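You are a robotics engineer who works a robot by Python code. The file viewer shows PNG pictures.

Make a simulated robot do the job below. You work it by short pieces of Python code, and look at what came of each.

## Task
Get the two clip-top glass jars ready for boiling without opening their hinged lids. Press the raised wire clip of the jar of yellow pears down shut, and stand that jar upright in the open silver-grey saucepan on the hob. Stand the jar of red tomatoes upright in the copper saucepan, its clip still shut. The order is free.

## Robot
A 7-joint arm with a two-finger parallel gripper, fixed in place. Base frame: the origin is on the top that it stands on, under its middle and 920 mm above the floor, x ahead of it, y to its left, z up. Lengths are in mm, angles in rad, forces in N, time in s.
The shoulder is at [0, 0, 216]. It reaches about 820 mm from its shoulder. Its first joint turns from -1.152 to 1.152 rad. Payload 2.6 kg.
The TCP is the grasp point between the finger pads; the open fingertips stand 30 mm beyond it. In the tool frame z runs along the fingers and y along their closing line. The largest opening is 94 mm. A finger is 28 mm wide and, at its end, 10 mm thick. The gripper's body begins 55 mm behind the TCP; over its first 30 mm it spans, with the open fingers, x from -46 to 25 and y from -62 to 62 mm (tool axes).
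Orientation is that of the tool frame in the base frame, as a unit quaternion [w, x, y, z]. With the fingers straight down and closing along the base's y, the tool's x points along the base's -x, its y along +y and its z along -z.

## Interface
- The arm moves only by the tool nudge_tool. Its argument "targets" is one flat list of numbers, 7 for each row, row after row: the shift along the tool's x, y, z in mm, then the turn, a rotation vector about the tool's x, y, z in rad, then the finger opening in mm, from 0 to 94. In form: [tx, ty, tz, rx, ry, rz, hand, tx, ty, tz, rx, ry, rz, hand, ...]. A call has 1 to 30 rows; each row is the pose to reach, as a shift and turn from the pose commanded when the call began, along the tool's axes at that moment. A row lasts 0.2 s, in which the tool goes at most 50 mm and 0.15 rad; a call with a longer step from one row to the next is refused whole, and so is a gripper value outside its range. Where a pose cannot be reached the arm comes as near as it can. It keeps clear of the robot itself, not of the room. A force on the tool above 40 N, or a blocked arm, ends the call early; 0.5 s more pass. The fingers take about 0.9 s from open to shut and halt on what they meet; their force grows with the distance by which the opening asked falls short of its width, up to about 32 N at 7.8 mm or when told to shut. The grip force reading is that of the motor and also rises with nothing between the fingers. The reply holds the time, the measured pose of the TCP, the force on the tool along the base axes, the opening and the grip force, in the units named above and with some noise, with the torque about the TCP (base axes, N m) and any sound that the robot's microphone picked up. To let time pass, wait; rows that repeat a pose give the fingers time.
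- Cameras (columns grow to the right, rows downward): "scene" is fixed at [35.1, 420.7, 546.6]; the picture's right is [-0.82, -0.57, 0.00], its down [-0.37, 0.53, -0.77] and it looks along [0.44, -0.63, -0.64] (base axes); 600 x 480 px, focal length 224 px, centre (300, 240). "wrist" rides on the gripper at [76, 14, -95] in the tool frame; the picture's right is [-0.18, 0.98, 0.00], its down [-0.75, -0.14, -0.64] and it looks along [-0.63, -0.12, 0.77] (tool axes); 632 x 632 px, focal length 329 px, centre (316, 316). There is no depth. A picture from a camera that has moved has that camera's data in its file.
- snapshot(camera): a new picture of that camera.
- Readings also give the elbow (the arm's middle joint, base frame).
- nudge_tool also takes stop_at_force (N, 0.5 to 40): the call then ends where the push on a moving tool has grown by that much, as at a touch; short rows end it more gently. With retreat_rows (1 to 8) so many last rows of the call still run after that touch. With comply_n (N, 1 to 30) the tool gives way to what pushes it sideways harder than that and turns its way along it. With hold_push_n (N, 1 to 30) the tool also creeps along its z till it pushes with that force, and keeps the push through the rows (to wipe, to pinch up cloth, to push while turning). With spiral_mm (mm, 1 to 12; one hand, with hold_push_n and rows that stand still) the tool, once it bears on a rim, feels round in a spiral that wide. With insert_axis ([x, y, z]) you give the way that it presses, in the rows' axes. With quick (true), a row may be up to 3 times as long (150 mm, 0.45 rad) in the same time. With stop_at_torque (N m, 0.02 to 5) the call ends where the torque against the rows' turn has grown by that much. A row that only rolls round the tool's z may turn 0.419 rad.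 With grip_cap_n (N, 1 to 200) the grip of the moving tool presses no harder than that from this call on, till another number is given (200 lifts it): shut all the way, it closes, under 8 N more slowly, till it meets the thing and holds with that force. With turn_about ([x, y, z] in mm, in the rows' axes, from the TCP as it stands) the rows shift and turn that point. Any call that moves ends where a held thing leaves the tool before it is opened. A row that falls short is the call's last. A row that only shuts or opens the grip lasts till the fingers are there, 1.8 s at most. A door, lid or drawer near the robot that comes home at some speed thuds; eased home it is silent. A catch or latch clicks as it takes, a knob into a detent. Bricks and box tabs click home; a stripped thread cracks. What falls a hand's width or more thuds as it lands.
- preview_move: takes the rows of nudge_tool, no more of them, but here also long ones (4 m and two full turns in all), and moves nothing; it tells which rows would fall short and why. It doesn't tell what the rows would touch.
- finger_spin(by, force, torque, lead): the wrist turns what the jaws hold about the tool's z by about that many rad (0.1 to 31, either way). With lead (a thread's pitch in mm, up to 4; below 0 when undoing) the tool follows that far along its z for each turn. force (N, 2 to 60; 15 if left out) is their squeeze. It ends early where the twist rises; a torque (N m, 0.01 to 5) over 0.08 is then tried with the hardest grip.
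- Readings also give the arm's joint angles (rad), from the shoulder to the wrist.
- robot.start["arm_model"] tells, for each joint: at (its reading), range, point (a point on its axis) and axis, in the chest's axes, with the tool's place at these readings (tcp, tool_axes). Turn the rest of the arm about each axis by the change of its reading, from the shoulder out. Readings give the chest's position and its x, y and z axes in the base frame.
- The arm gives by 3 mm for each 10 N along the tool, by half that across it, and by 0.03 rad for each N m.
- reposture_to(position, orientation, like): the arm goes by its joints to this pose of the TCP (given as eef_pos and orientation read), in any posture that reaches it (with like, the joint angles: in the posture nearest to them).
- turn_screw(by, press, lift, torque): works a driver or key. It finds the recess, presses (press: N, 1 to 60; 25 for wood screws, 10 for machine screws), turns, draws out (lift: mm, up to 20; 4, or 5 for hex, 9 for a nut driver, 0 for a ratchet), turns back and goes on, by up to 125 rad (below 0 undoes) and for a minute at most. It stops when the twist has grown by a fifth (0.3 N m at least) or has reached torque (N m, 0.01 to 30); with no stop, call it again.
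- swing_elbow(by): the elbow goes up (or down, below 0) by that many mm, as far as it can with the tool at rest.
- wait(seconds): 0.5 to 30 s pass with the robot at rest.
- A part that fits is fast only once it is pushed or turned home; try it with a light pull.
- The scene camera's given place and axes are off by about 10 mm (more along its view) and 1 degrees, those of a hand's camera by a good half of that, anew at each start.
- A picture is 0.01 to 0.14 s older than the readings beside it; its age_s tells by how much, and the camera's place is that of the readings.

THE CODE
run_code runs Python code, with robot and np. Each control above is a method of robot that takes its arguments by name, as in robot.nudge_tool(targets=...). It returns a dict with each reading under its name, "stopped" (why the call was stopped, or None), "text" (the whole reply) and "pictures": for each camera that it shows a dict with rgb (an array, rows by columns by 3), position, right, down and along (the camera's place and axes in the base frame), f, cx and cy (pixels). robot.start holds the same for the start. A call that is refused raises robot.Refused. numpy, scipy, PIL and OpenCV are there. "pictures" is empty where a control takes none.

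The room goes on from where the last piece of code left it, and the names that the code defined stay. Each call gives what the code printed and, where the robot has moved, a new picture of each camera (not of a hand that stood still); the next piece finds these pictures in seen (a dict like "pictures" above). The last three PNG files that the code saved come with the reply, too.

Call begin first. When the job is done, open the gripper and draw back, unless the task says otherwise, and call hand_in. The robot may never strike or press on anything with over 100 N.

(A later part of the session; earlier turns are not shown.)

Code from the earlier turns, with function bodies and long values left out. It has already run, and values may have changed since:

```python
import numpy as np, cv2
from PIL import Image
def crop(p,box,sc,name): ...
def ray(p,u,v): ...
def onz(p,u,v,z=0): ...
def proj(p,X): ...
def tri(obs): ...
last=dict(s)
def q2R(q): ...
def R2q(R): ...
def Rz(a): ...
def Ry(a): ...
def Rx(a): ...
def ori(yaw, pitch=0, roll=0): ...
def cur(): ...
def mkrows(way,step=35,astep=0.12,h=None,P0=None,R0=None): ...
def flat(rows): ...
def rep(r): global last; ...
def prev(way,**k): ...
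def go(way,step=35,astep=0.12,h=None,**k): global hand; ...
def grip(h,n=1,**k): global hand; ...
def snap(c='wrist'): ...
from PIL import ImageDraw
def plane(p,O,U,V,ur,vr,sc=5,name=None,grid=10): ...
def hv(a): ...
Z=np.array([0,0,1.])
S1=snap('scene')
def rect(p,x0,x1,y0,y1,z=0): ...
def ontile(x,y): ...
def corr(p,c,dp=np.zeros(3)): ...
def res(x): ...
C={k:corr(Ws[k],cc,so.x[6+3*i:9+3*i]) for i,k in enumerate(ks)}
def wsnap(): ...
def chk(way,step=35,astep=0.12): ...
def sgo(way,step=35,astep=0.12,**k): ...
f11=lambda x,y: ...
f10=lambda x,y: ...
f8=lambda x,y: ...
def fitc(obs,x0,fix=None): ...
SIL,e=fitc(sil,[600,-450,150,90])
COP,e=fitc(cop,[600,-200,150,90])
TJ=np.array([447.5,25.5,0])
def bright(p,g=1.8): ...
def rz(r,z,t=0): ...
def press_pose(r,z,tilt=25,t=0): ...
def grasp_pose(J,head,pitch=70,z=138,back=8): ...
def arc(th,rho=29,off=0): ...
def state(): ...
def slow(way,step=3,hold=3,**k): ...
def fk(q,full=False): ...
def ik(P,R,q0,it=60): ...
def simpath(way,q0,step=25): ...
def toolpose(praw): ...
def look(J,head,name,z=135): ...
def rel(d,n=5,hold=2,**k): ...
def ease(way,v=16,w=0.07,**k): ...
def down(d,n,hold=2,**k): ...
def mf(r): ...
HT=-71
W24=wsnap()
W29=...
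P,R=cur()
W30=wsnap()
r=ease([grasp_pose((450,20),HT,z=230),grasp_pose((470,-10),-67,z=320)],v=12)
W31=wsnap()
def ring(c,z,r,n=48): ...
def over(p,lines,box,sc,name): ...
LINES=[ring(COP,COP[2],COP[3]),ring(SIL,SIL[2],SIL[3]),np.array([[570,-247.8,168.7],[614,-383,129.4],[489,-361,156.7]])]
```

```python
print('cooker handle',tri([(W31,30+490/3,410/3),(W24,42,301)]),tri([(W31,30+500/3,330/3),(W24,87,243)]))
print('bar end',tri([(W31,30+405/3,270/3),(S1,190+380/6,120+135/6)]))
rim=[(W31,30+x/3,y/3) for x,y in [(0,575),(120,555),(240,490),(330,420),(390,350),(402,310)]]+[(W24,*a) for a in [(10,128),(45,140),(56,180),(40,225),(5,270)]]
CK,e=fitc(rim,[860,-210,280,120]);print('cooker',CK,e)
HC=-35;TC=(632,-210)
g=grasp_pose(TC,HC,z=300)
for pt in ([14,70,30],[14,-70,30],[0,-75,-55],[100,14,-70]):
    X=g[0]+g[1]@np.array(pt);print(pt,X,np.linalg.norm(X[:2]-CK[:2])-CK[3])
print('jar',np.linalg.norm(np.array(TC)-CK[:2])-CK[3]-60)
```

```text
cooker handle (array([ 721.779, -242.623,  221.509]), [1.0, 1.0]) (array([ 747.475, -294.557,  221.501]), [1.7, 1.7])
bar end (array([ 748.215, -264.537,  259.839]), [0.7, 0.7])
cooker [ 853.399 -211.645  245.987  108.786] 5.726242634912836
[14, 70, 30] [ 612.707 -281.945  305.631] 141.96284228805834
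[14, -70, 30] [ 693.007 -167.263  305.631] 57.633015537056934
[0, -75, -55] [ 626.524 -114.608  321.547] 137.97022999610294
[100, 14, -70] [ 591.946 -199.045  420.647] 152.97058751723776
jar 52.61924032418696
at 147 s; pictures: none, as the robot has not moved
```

```python
HC=-38;TC=(631,-210)
w=[grasp_pose((540,-80),-55,z=335),grasp_pose((610,-175),-42,z=335),grasp_pose(TC,HC,z=330)]
simpath(w+[grasp_pose(TC,HC,z=188)],last['joint angles'])
assert chk(w+[grasp_pose(TC,HC,z=185)])
r=ease(w,v=13,w=0.04)
crop(snap('scene'),(210,100,370,240),6,'b.png')
```

```text
[536. -74. 338.] q [-0.24  0.37 -0.07  1.58 -1.69  1.23 -1.66] err 0.000 dq 0.16 elb [134.  30. 495.] wr [428.  80. 406.]
[ 604. -170.  338.] q [ 0.06  0.47 -0.05  1.43 -1.58  0.68 -1.67] err 0.000 dq 0.14 elb [164. -11. 480.] wr [465. -44. 406.]
[ 625. -205.  333.] q [ 0.17  0.53 -0.03  1.35 -1.52  0.51 -1.71] err 0.000 dq 0.17 elb [179. -31. 469.] wr [477. -90. 401.]
[ 625. -205.  191.] q [ 0.09  0.72 -0.13  1.52 -2.23  0.55 -0.88] err 0.000 dq 0.20 elb [225. -25. 430.] wr [477. -90. 259.]
t 152.0 pos [628.0, -204.5, 332.3] z [ 0.744 -0.572 -0.344] y [-0.609 -0.793 -0.001] F [0.2, -0.8, -10.9] T [0.0, 0.06, 0.03] w 86.9 g 32.3 
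   q [0.161, 0.541, -0.037, 1.333, -1.494, 0.506, -1.735] elb [182.0, -31.5, 466.6] stop None
   >> joints allow a turn about the tool's z of: [6.283, -1.222]
at 152 s; pictures: scene, wrist, b.png
```

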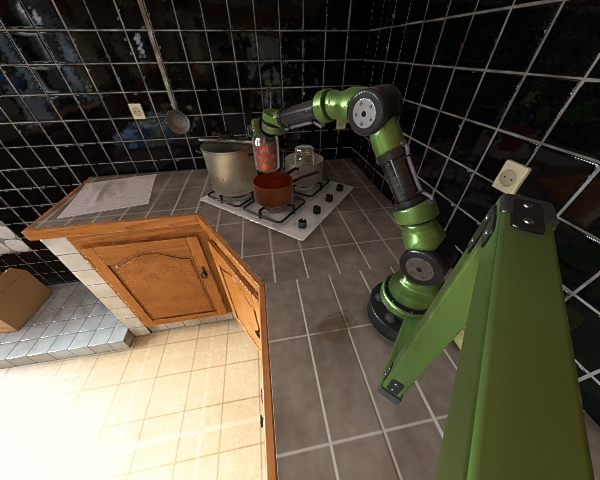

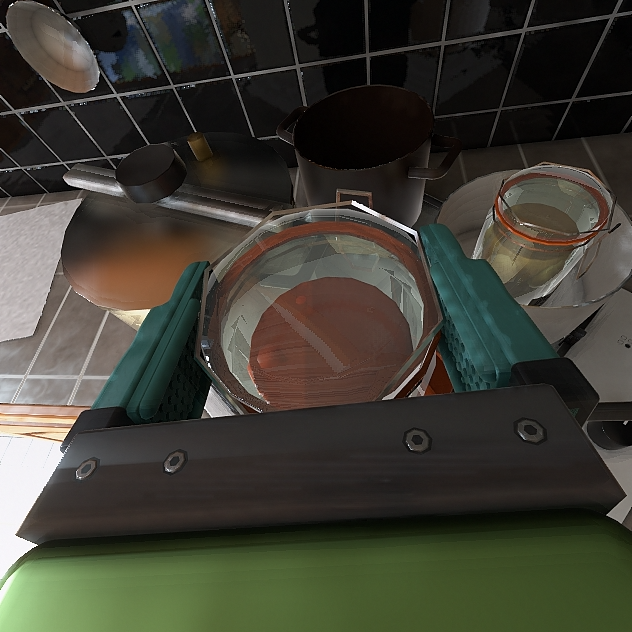

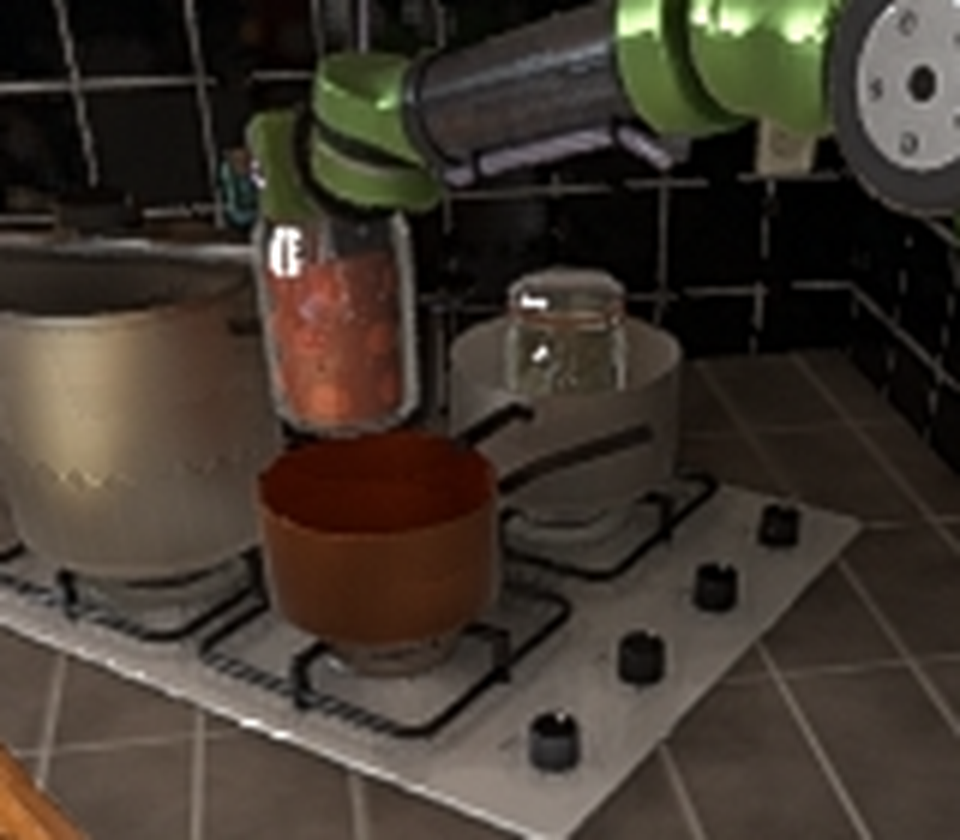

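```python
HC=-33;TC=(631,-209)
simpath([grasp_pose(TC,HC,z=310),grasp_pose(TC,HC,z=186)],last['joint angles'])
assert chk([grasp_pose(TC,HC,z=310),grasp_pose(TC,HC,z=186)])
r=slow([grasp_pose(TC,HC,z=315),grasp_pose(TC,HC,z=262)],step=4,hold=2,stop_at_force=3.5)
S2=snap('scene');crop(S2,(210,100,370,240),6,'a.png')
if not r['stopped']:
    r=slow([grasp_pose(TC,HC,z=208)],step=4,hold=2,stop_at_force=3.5)
crop(snap('scene'),(210,100,370,240),6,'b.png')
```

```text
[ 625. -205.  313.] q [ 0.16  0.53 -0.09  1.42 -1.65  0.36 -1.51] err 0.000 dq 0.23 elb [177. -31. 470.] wr [ 467. -103.  381.]
[ 625. -205.  189.] q [ 0.18  0.71 -0.05  1.56 -2.45  0.52 -0.75] err 0.000 dq 0.29 elb [218. -42. 434.] wr [ 467. -103.  257.]
t 156.1 pos [624.4, -205.0, 265.3] z [ 0.787 -0.513 -0.343] y [-0.547 -0.837 -0.004] F [0.0, -0.6, -10.9] T [0.05, 0.05, 0.0] w 86.9 g 31.6 
   q [0.178, 0.579, -0.054, 1.501, -2.04, 0.398, -1.122] elb [188.8, -36.8, 461.2] stop None
   >> mean force: [-0.05, -0.04, -10.52]
   >> joints allow a turn about the tool's z of: [5.236, -3.142]
t 159.5 pos [624.5, -205.2, 209.9] z [ 0.788 -0.513 -0.341] y [-0.545 -0.838  0.002] F [0.3, 0.1, -11.0] T [0.0, 0.05, 0.01] w 86.9 g 31.6 
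   q [0.218, 0.665, 0.003, 1.548, -2.347, 0.503, -0.878] elb [208.8, -47.3, 443.6] stop None
   >> mean force: [0.05, -0.24, -10.73]
   >> joints allow a turn about the tool's z of: [4.887, -3.142]
at 160 s; pictures: scene, wrist, a.png, b.png
```

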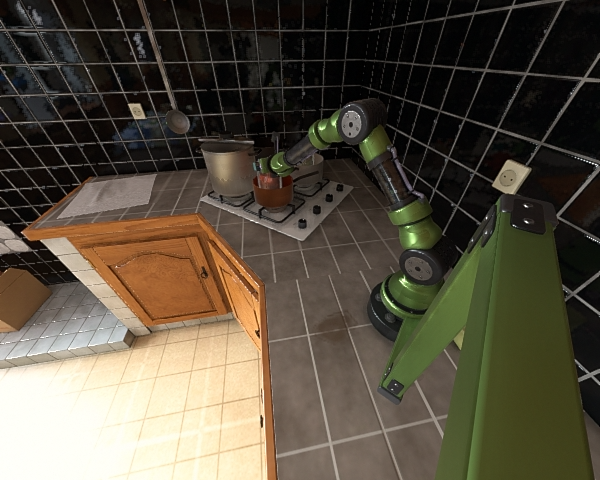

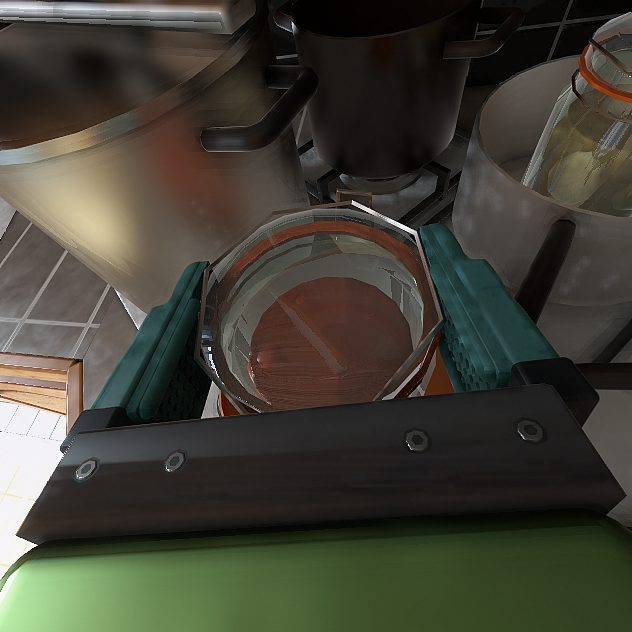

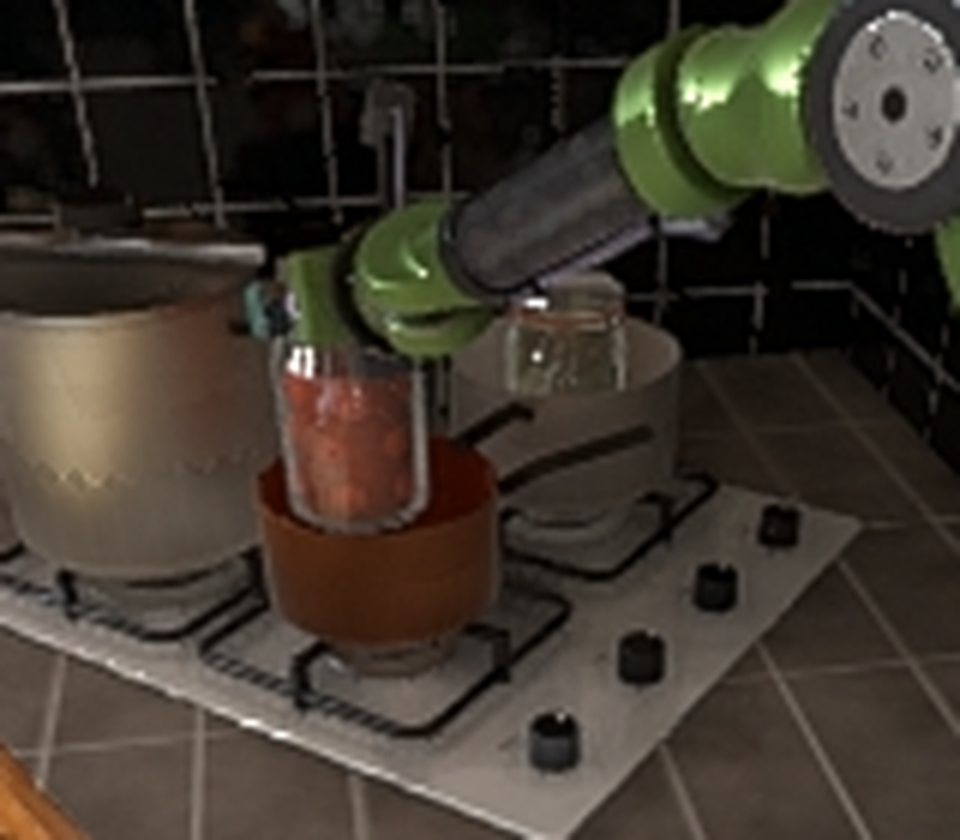

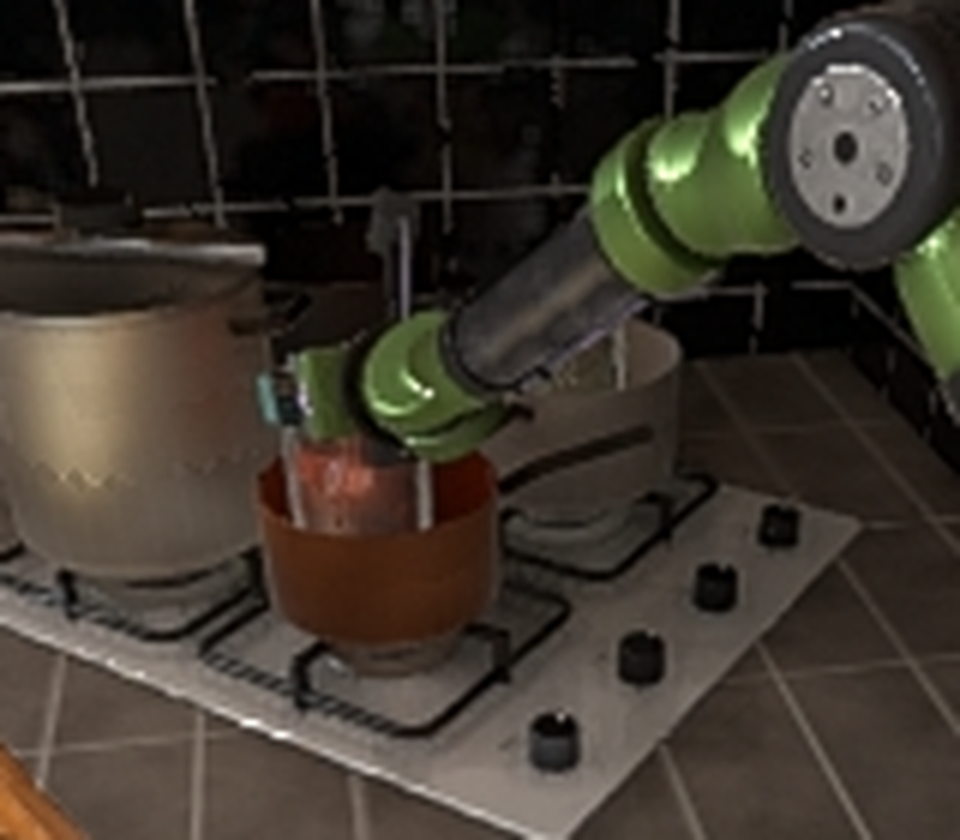

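```python
r=down(25,22,stop_at_force=6)
r=rep(robot.wait(seconds=0.8))
```

```text
t 164.2 pos [623.4, -204.8, 191.8] z [ 0.787 -0.514 -0.34 ] y [-0.546 -0.838  0.004] F [-0.3, -0.6, -7.9] T [0.04, -0.03, -0.03] w 86.9 g 31.6 
   q [0.232, 0.696, 0.023, 1.564, -2.435, 0.546, -0.815] elb [215.1, -51.3, 436.4] stop stopped in row 21: the force on the tool changed by as much as was asked; the commanded pose now lies on the row's line, as far along as the tool got
   >> joints allow a turn about the tool's z of: [4.887, -3.142]
   >> stopped in row 21: the force on the tool changed by as much as was asked; the commanded pose now lies on the row's line, as far along as the tool got
t 165.0 pos [623.5, -204.7, 191.8] z [ 0.788 -0.513 -0.341] y [-0.545 -0.838  0.002] F [-0.3, 0.3, -7.9] T [0.04, 0.01, 0.03] w 86.9 g 31.7 
   q [0.232, 0.696, 0.023, 1.562, -2.433, 0.545, -0.817] elb [215.1, -51.3, 436.4] stop None
   >> mean force: [-0.19, -0.35, -8.36]
at 165 s; pictures: scene, wrist
```

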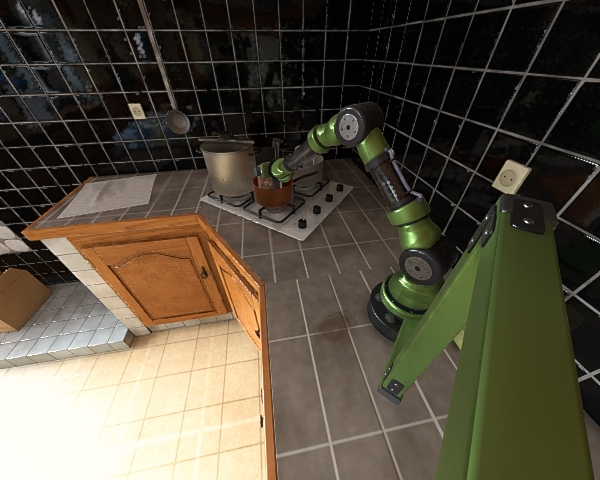

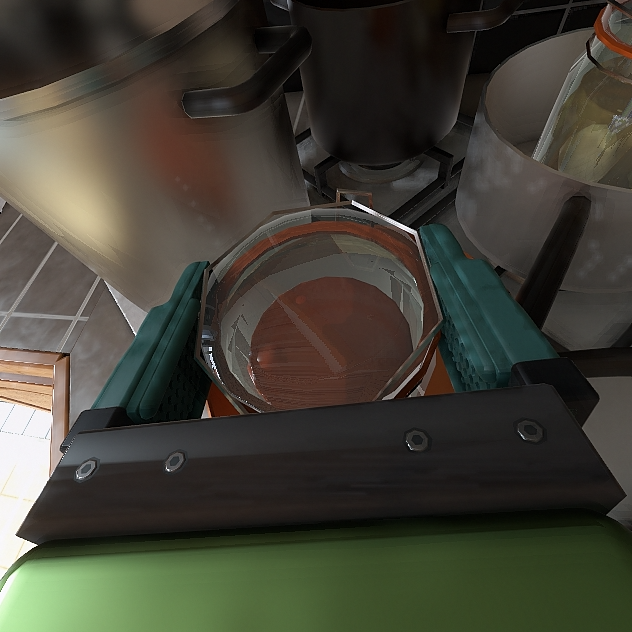

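```python
for i in range(6):
    r=down(0.7,1,hold=4)
    if mf(r)[2]>-1.8 or np.linalg.norm(r['torque'])>0.3: break
```

```text
t 166.0 pos [624.2, -204.2, 192.4] z [ 0.786 -0.516 -0.341] y [-0.548 -0.836  0.002] F [0.9, 0.1, -5.8] T [0.04, -0.01, 0.0] w 86.9 g 32.0 
   q [0.23, 0.696, 0.023, 1.566, -2.435, 0.546, -0.815] elb [216.2, -50.7, 433.8] stop None
   >> mean force: [0.01, -0.52, -6.52]
   >> joints allow a turn about the tool's z of: [4.887, -3.142]
t 167.1 pos [624.3, -204.2, 192.3] z [ 0.786 -0.516 -0.341] y [-0.548 -0.836  0.002] F [-0.8, -0.5, -5.2] T [0.05, 0.01, 0.04] w 86.9 g 31.3 
   q [0.232, 0.696, 0.023, 1.564, -2.435, 0.546, -0.815] elb [216.2, -50.7, 433.8] stop None
   >> mean force: [-0.62, -0.2, -5.42]
   >> joints allow a turn about the tool's z of: [4.887, -3.142]
t 168.2 pos [624.3, -204.3, 192.3] z [ 0.786 -0.516 -0.341] y [-0.548 -0.836  0.002] F [0.0, 0.5, -1.3] T [0.08, 0.0, 0.02] w 86.9 g 31.7 
   q [0.232, 0.696, 0.023, 1.564, -2.435, 0.546, -0.815] elb [215.9, -53.2, 436.8] stop None
   >> mean force: [-0.86, 0.3, -2.39]
   >> joints allow a turn about the tool's z of: [4.887, -3.142]
t 169.3 pos [624.6, -204.5, 192.2] z [ 0.786 -0.514 -0.343] y [-0.547 -0.837  0.002] F [-0.2, 2.3, 2.4] T [0.15, 0.07, 0.03] w 86.9 g 31.3 
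   q [0.232, 0.698, 0.023, 1.562, -2.431, 0.541, -0.817] elb [215.9, -53.2, 436.8] stop None
   >> mean force: [-0.84, 1.5, 1.87]
   >> joints allow a turn about the tool's z of: [4.887, -3.142]
at 169 s; pictures: scene, wrist
```

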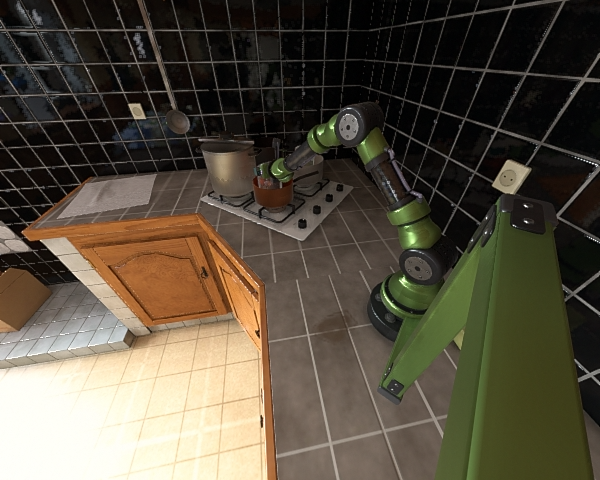

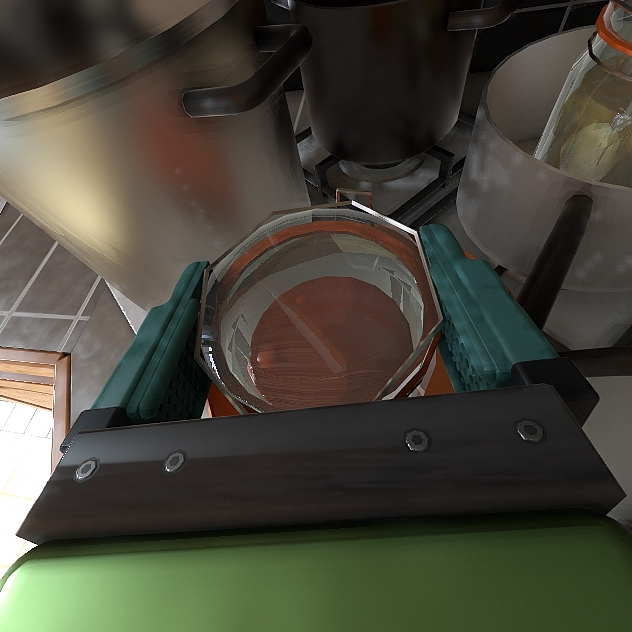

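```python
r=grip(94,n=4)
r=rel([22,0,-32],12,stop_at_force=3)
W32=wsnap()
if not r['stopped']:
    P,R=cur()
    w=[(P+Z*40-hv(HC)*20,R),((560,-160,320),ori(HC-5+180,-58))]
    simpath(w,last['joint angles'])
    r=ease(w,v=12,w=0.05)
    W33=wsnap()
    over(W33,LINES,(150,60,630,420),2,'a.png')
    crop(snap('scene'),(210,100,370,240),6,'b.png')
```

```text
t 171.6 pos [624.6, -204.5, 192.3] z [ 0.787 -0.514 -0.341] y [-0.546 -0.838  0.001] F [-0.4, -0.7, -0.5] T [0.01, -0.01, 0.03] w 93.9 g 0.2 
   q [0.232, 0.698, 0.023, 1.562, -2.435, 0.545, -0.815] elb [215.9, -53.2, 436.8] stop None
   >> mean force: [-0.23, -0.04, -1.21]
   >> joints allow a turn about the tool's z of: [4.887, -3.142]
t 174.6 pos [604.4, -191.3, 221.8] z [ 0.789 -0.513 -0.339] y [-0.545 -0.839  0.002] F [0.1, -0.8, 0.2] T [0.0, 0.01, -0.02] w 93.9 g 0.0 
   q [0.202, 0.586, 0.007, 1.649, -2.367, 0.534, -0.864] elb [191.1, -38.0, 458.1] stop None
   >> mean force: [0.14, 0.16, 0.58]
   >> joints allow a turn about the tool's z of: [4.887, -3.142]
[ 588. -180.  262.] q [ 0.16  0.47 -0.03  1.7  -2.21  0.49 -0.99] err 0.000 dq 0.16 elb [162. -27. 480.] wr [430. -78. 330.]
[ 560. -160.  320.] q [ 0.15  0.33  0.02  1.57 -1.19  0.62 -2.04] err 0.000 dq 0.63 elb [126. -18. 500.] wr [426. -56. 426.]
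t 177.5 pos [560.8, -160.2, 318.2] z [ 0.667 -0.523 -0.531] y [-0.619 -0.786 -0.004] F [0.6, 0.1, -0.5] T [-0.02, 0.0, -0.03] w 93.9 g 0.0 
   q [0.185, 0.339, 0.07, 1.564, -1.216, 0.632, -2.026] elb [127.1, -21.0, 498.4] stop None
   >> joints allow a turn about the tool's z of: [6.283, -0.873]
at 178 s; pictures: scene, wrist, a.png, b.png
```

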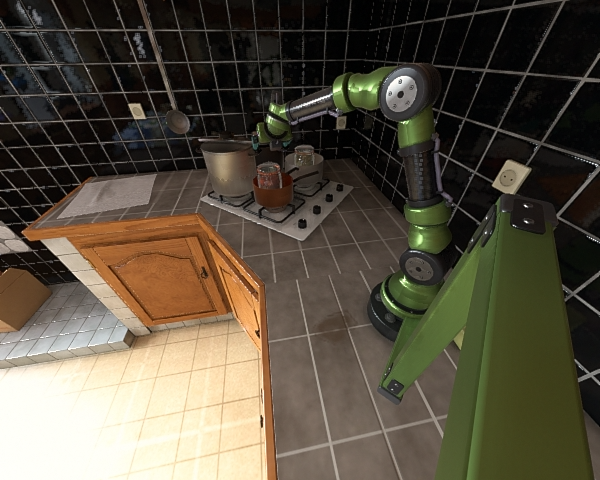

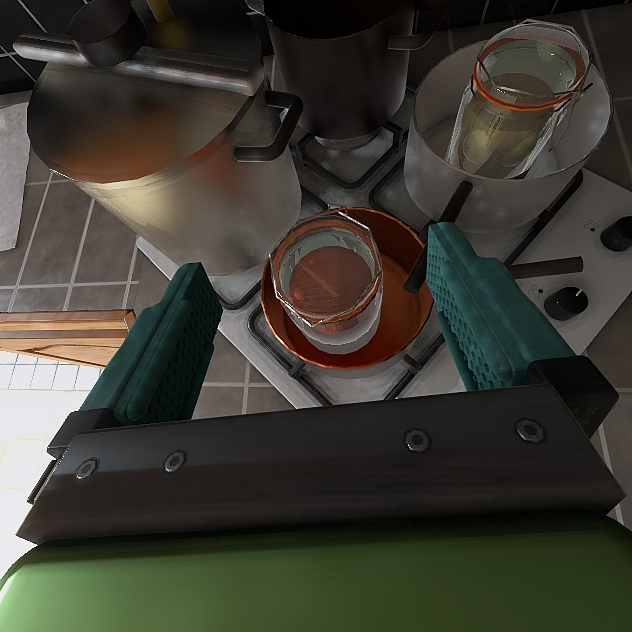

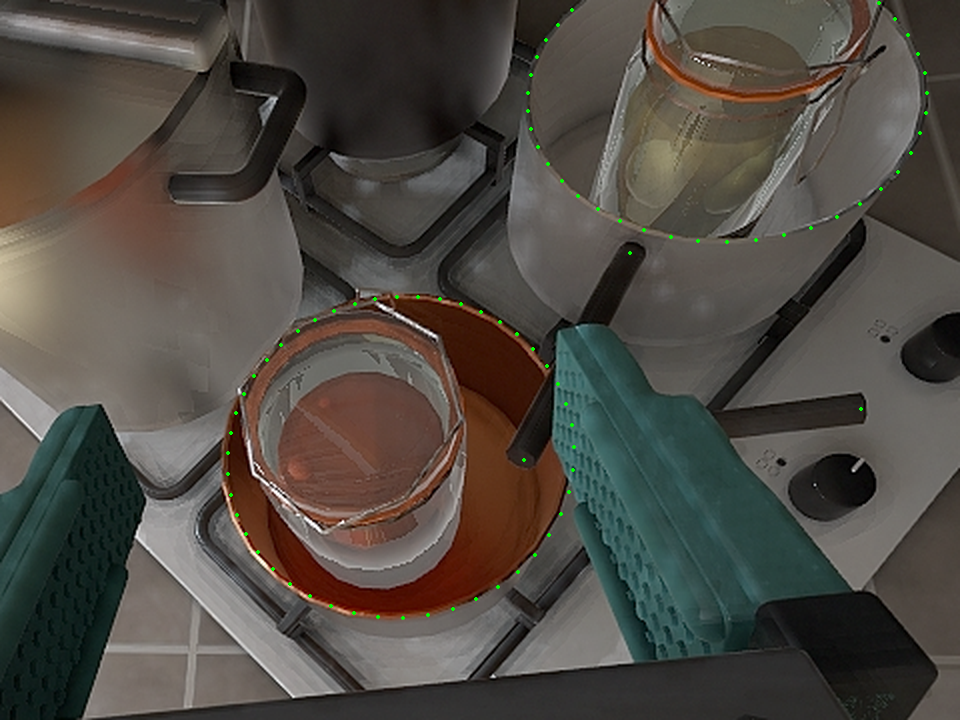

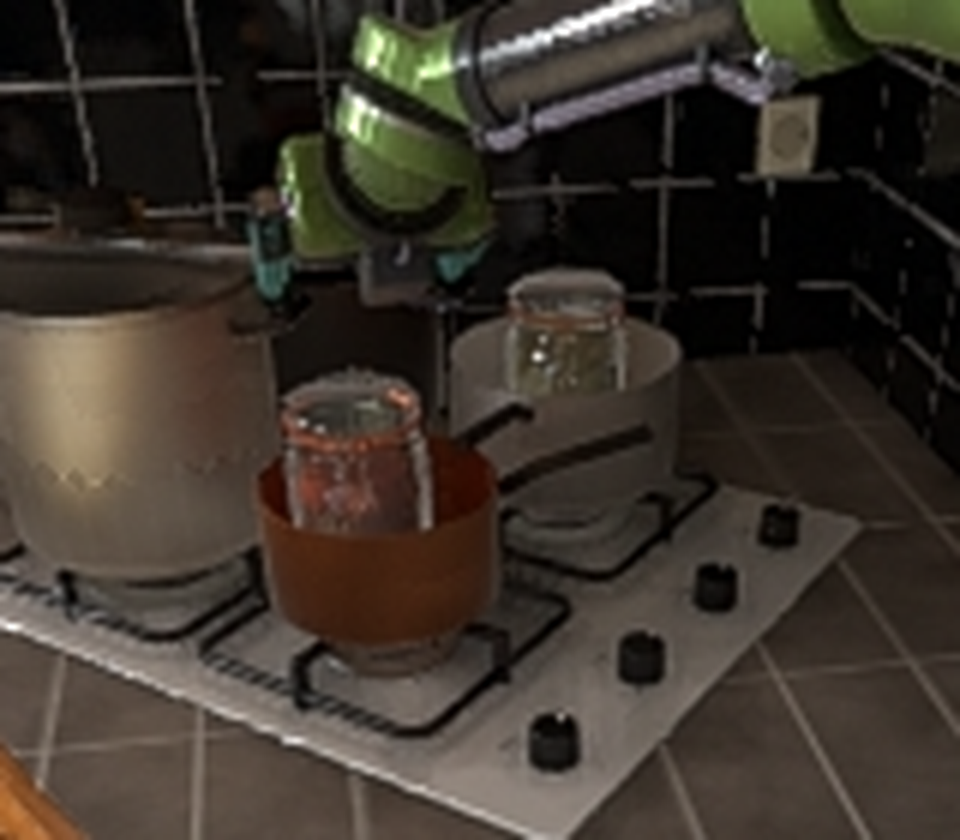

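```python
w1=[((470,-130,340),ori(130,-30)),((410,-170,340),ori(80,0))]
w2=[((400,-290,330),ori(15,12)),((420,-320,300),ori(15,25))]
simpath(w1+w2,last['joint angles'])
r=ease(w1,v=20,w=0.09)
r=ease(w2,v=20,w=0.09)
W34=wsnap()
Image.fromarray(bright(W34,1.3)['rgb']).crop((170,170,470,420)).rotate(180).resize((1200,1000),Image.LANCZOS).save('a.png')
plane(bright(W34,1.4),(631,-209,52.5),hv(-55.5),Z,(-60,80),(60,175),7,'b.png')
```

```text
[ 470. -130.  340.] q [ 0.28  0.23  0.18  1.42 -0.81  1.33 -2.63] err 0.000 dq 0.15 elb [ 96. -22. 511.] wr [406. -53. 513.]
[ 410. -170.  340.] q [ 0.42  0.36  0.04  1.16 -0.67  1.99 -2.43] err 0.000 dq 0.06 elb [124. -54. 496.] wr [ 410. -170.  540.]
[ 400. -290.  330.] q [ 0.59  0.46 -0.17  1.07 -0.32  1.83 -1.58] err 0.000 dq 0.06 elb [131. -94. 482.] wr [ 360. -301.  526.]
[ 420. -320.  300.] q [ 0.71  0.49 -0.12  1.16 -0.    1.55 -1.61] err 0.000 dq 0.16 elb [ 126. -114.  477.] wr [ 338. -342.  481.]
t 182.1 pos [409.2, -171.8, 340.9] z [-0.002 -0.001 -1.   ] y [-0.985  0.17   0.001] F [-0.5, -0.3, 0.3] T [0.02, 0.04, -0.01] w 93.9 g 0.0 
   q [0.415, 0.363, 0.031, 1.148, -0.674, 1.995, -2.443] elb [124.1, -54.4, 495.3] stop None
   >> joints allow a turn about the tool's z of: [6.283, -0.524]
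t 186.3 pos [421.2, -320.0, 301.5] z [ 0.405  0.109 -0.908] y [-0.262  0.965 -0.001] F [0.4, -0.1, 1.5] T [0.0, -0.01, 0.01] w 93.9 g 0.0 
   q [0.709, 0.492, -0.127, 1.148, -0.007, 1.564, -1.616] elb [126.8, -113.3, 476.3] stop None
   >> joints allow a turn about the tool's z of: [5.76, -1.571]
at 186 s; pictures: scene, wrist, a.png, b.png
```

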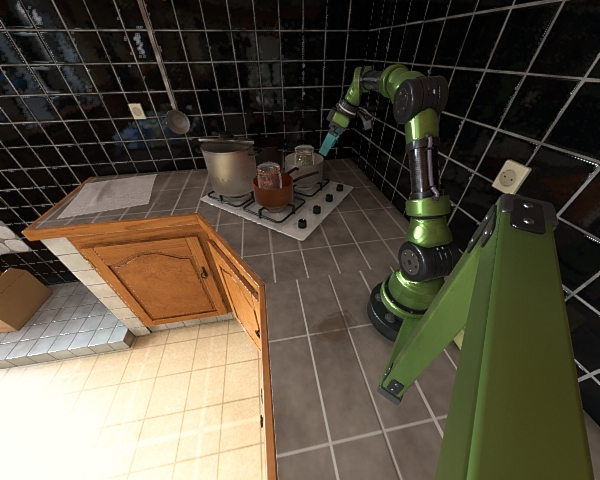

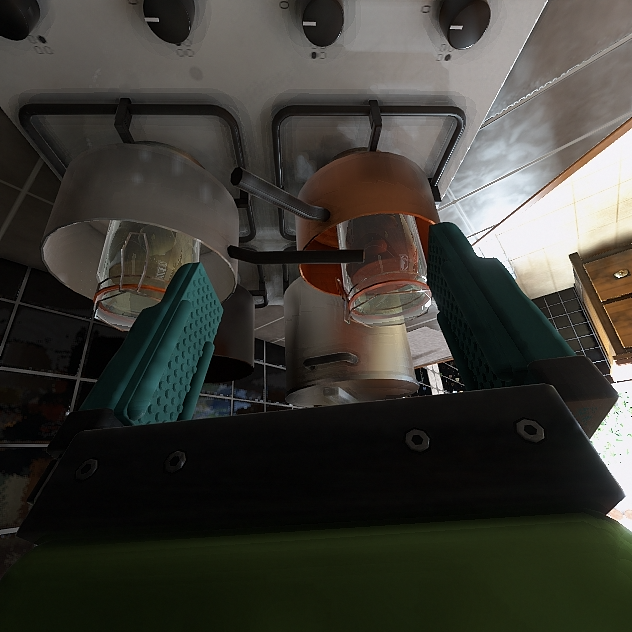

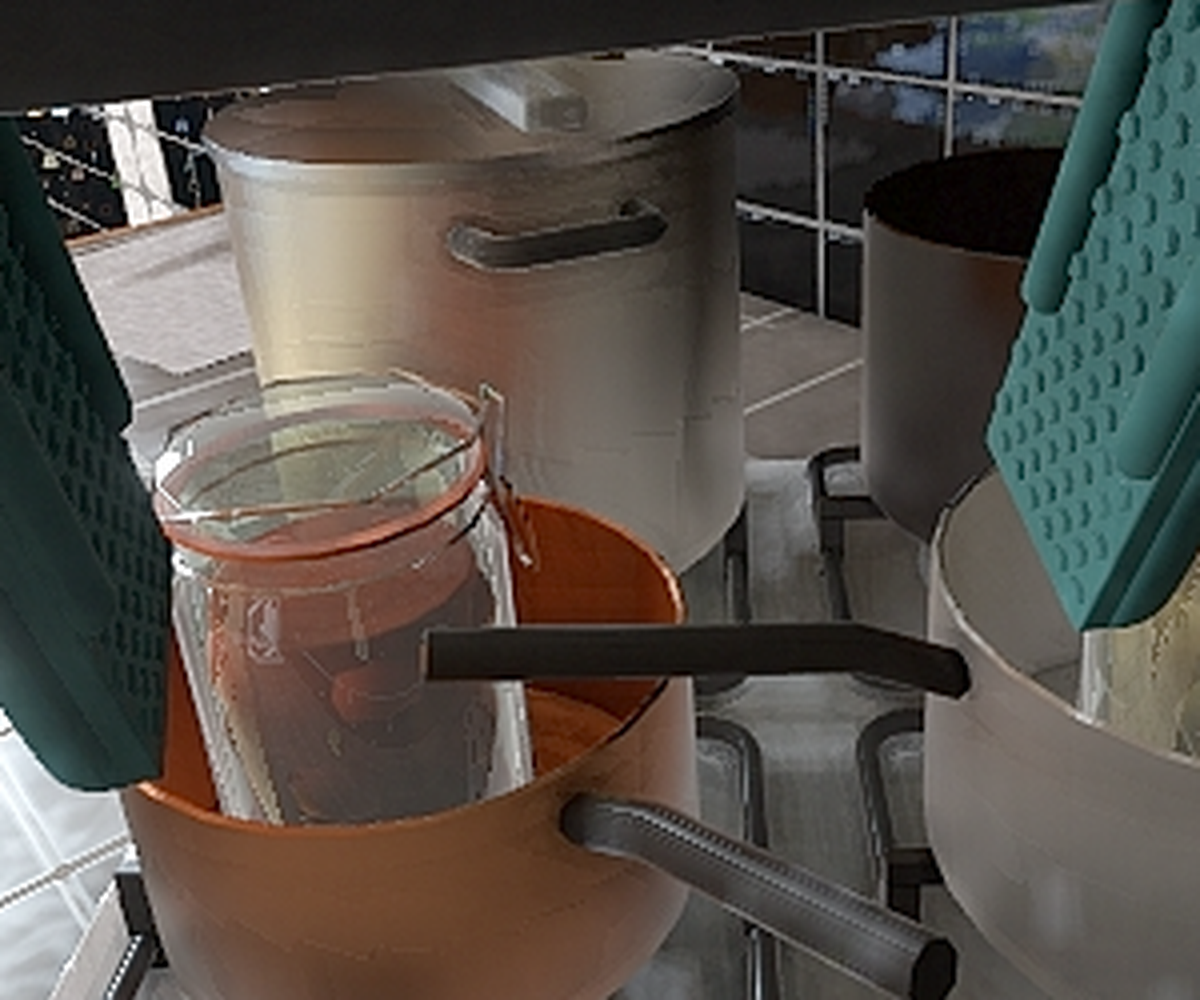

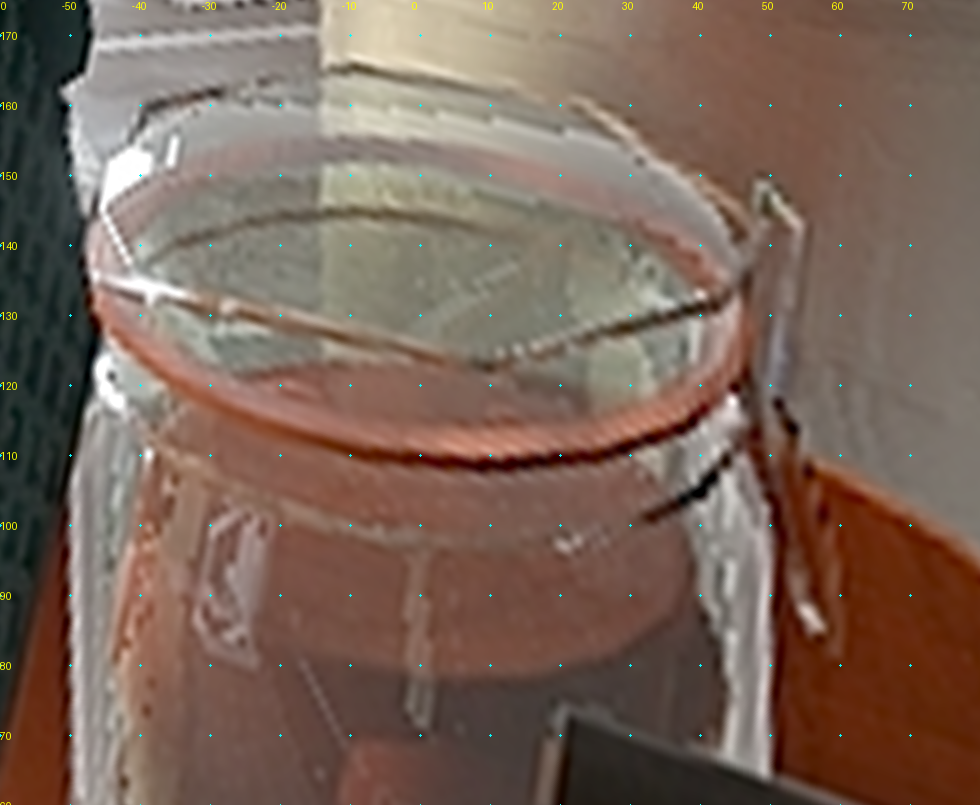

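```python
SE=snap('scene')
a=plane(bright(C['W1'],1.4),(0,0,0),(1,0,0),(0,1,0),(40,280),(0,260),2.5,None,grid=50)
b=plane(bright(SE,1.4),(0,0,0),(1,0,0),(0,1,0),(40,280),(0,260),2.5,None,grid=50)
Image.fromarray(np.hstack([np.array(a),np.array(b)])).save('a.png')
Image.fromarray(np.hstack([S1['rgb'][120:260,190:370],SE['rgb'][120:260,190:370]])).resize((1440,560),Image.LANCZOS).save('b.png')
```

```text
at 186 s; pictures: a.png, b.png
```

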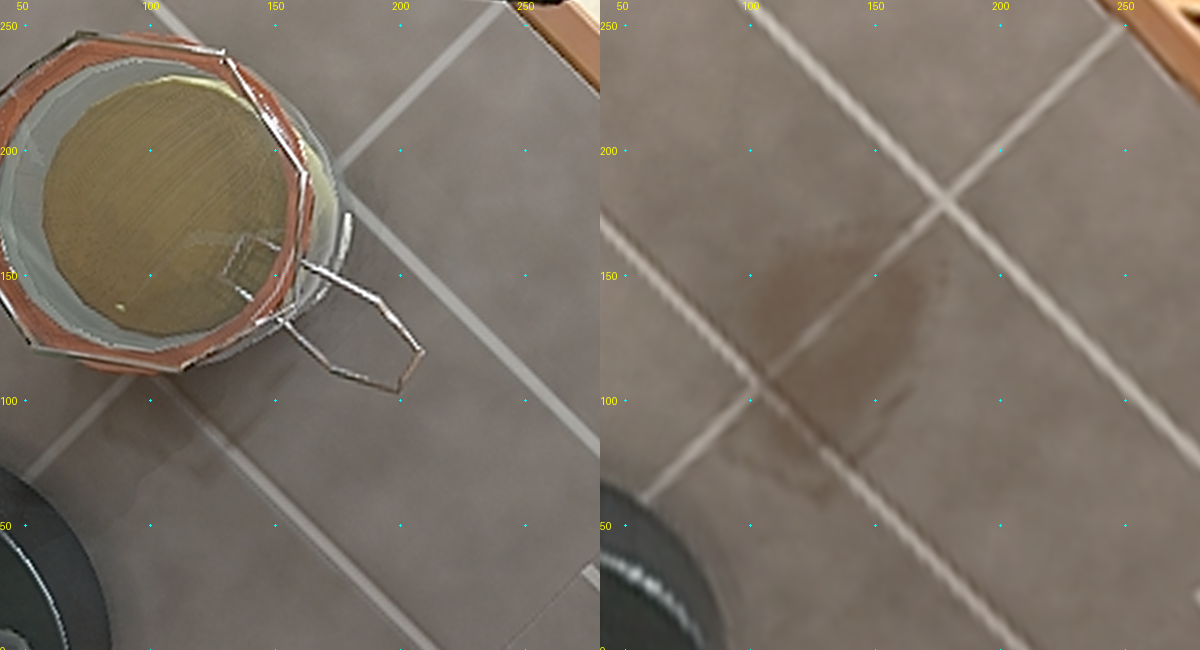

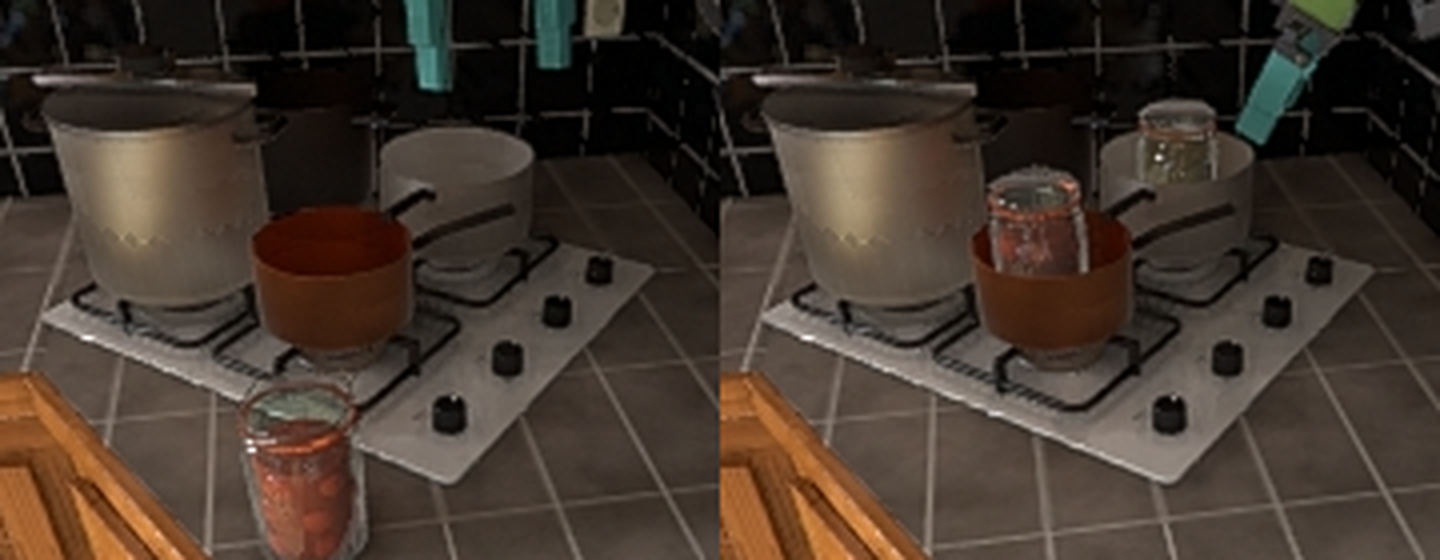

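Request:
hand_in()

```text
Handed in.
```

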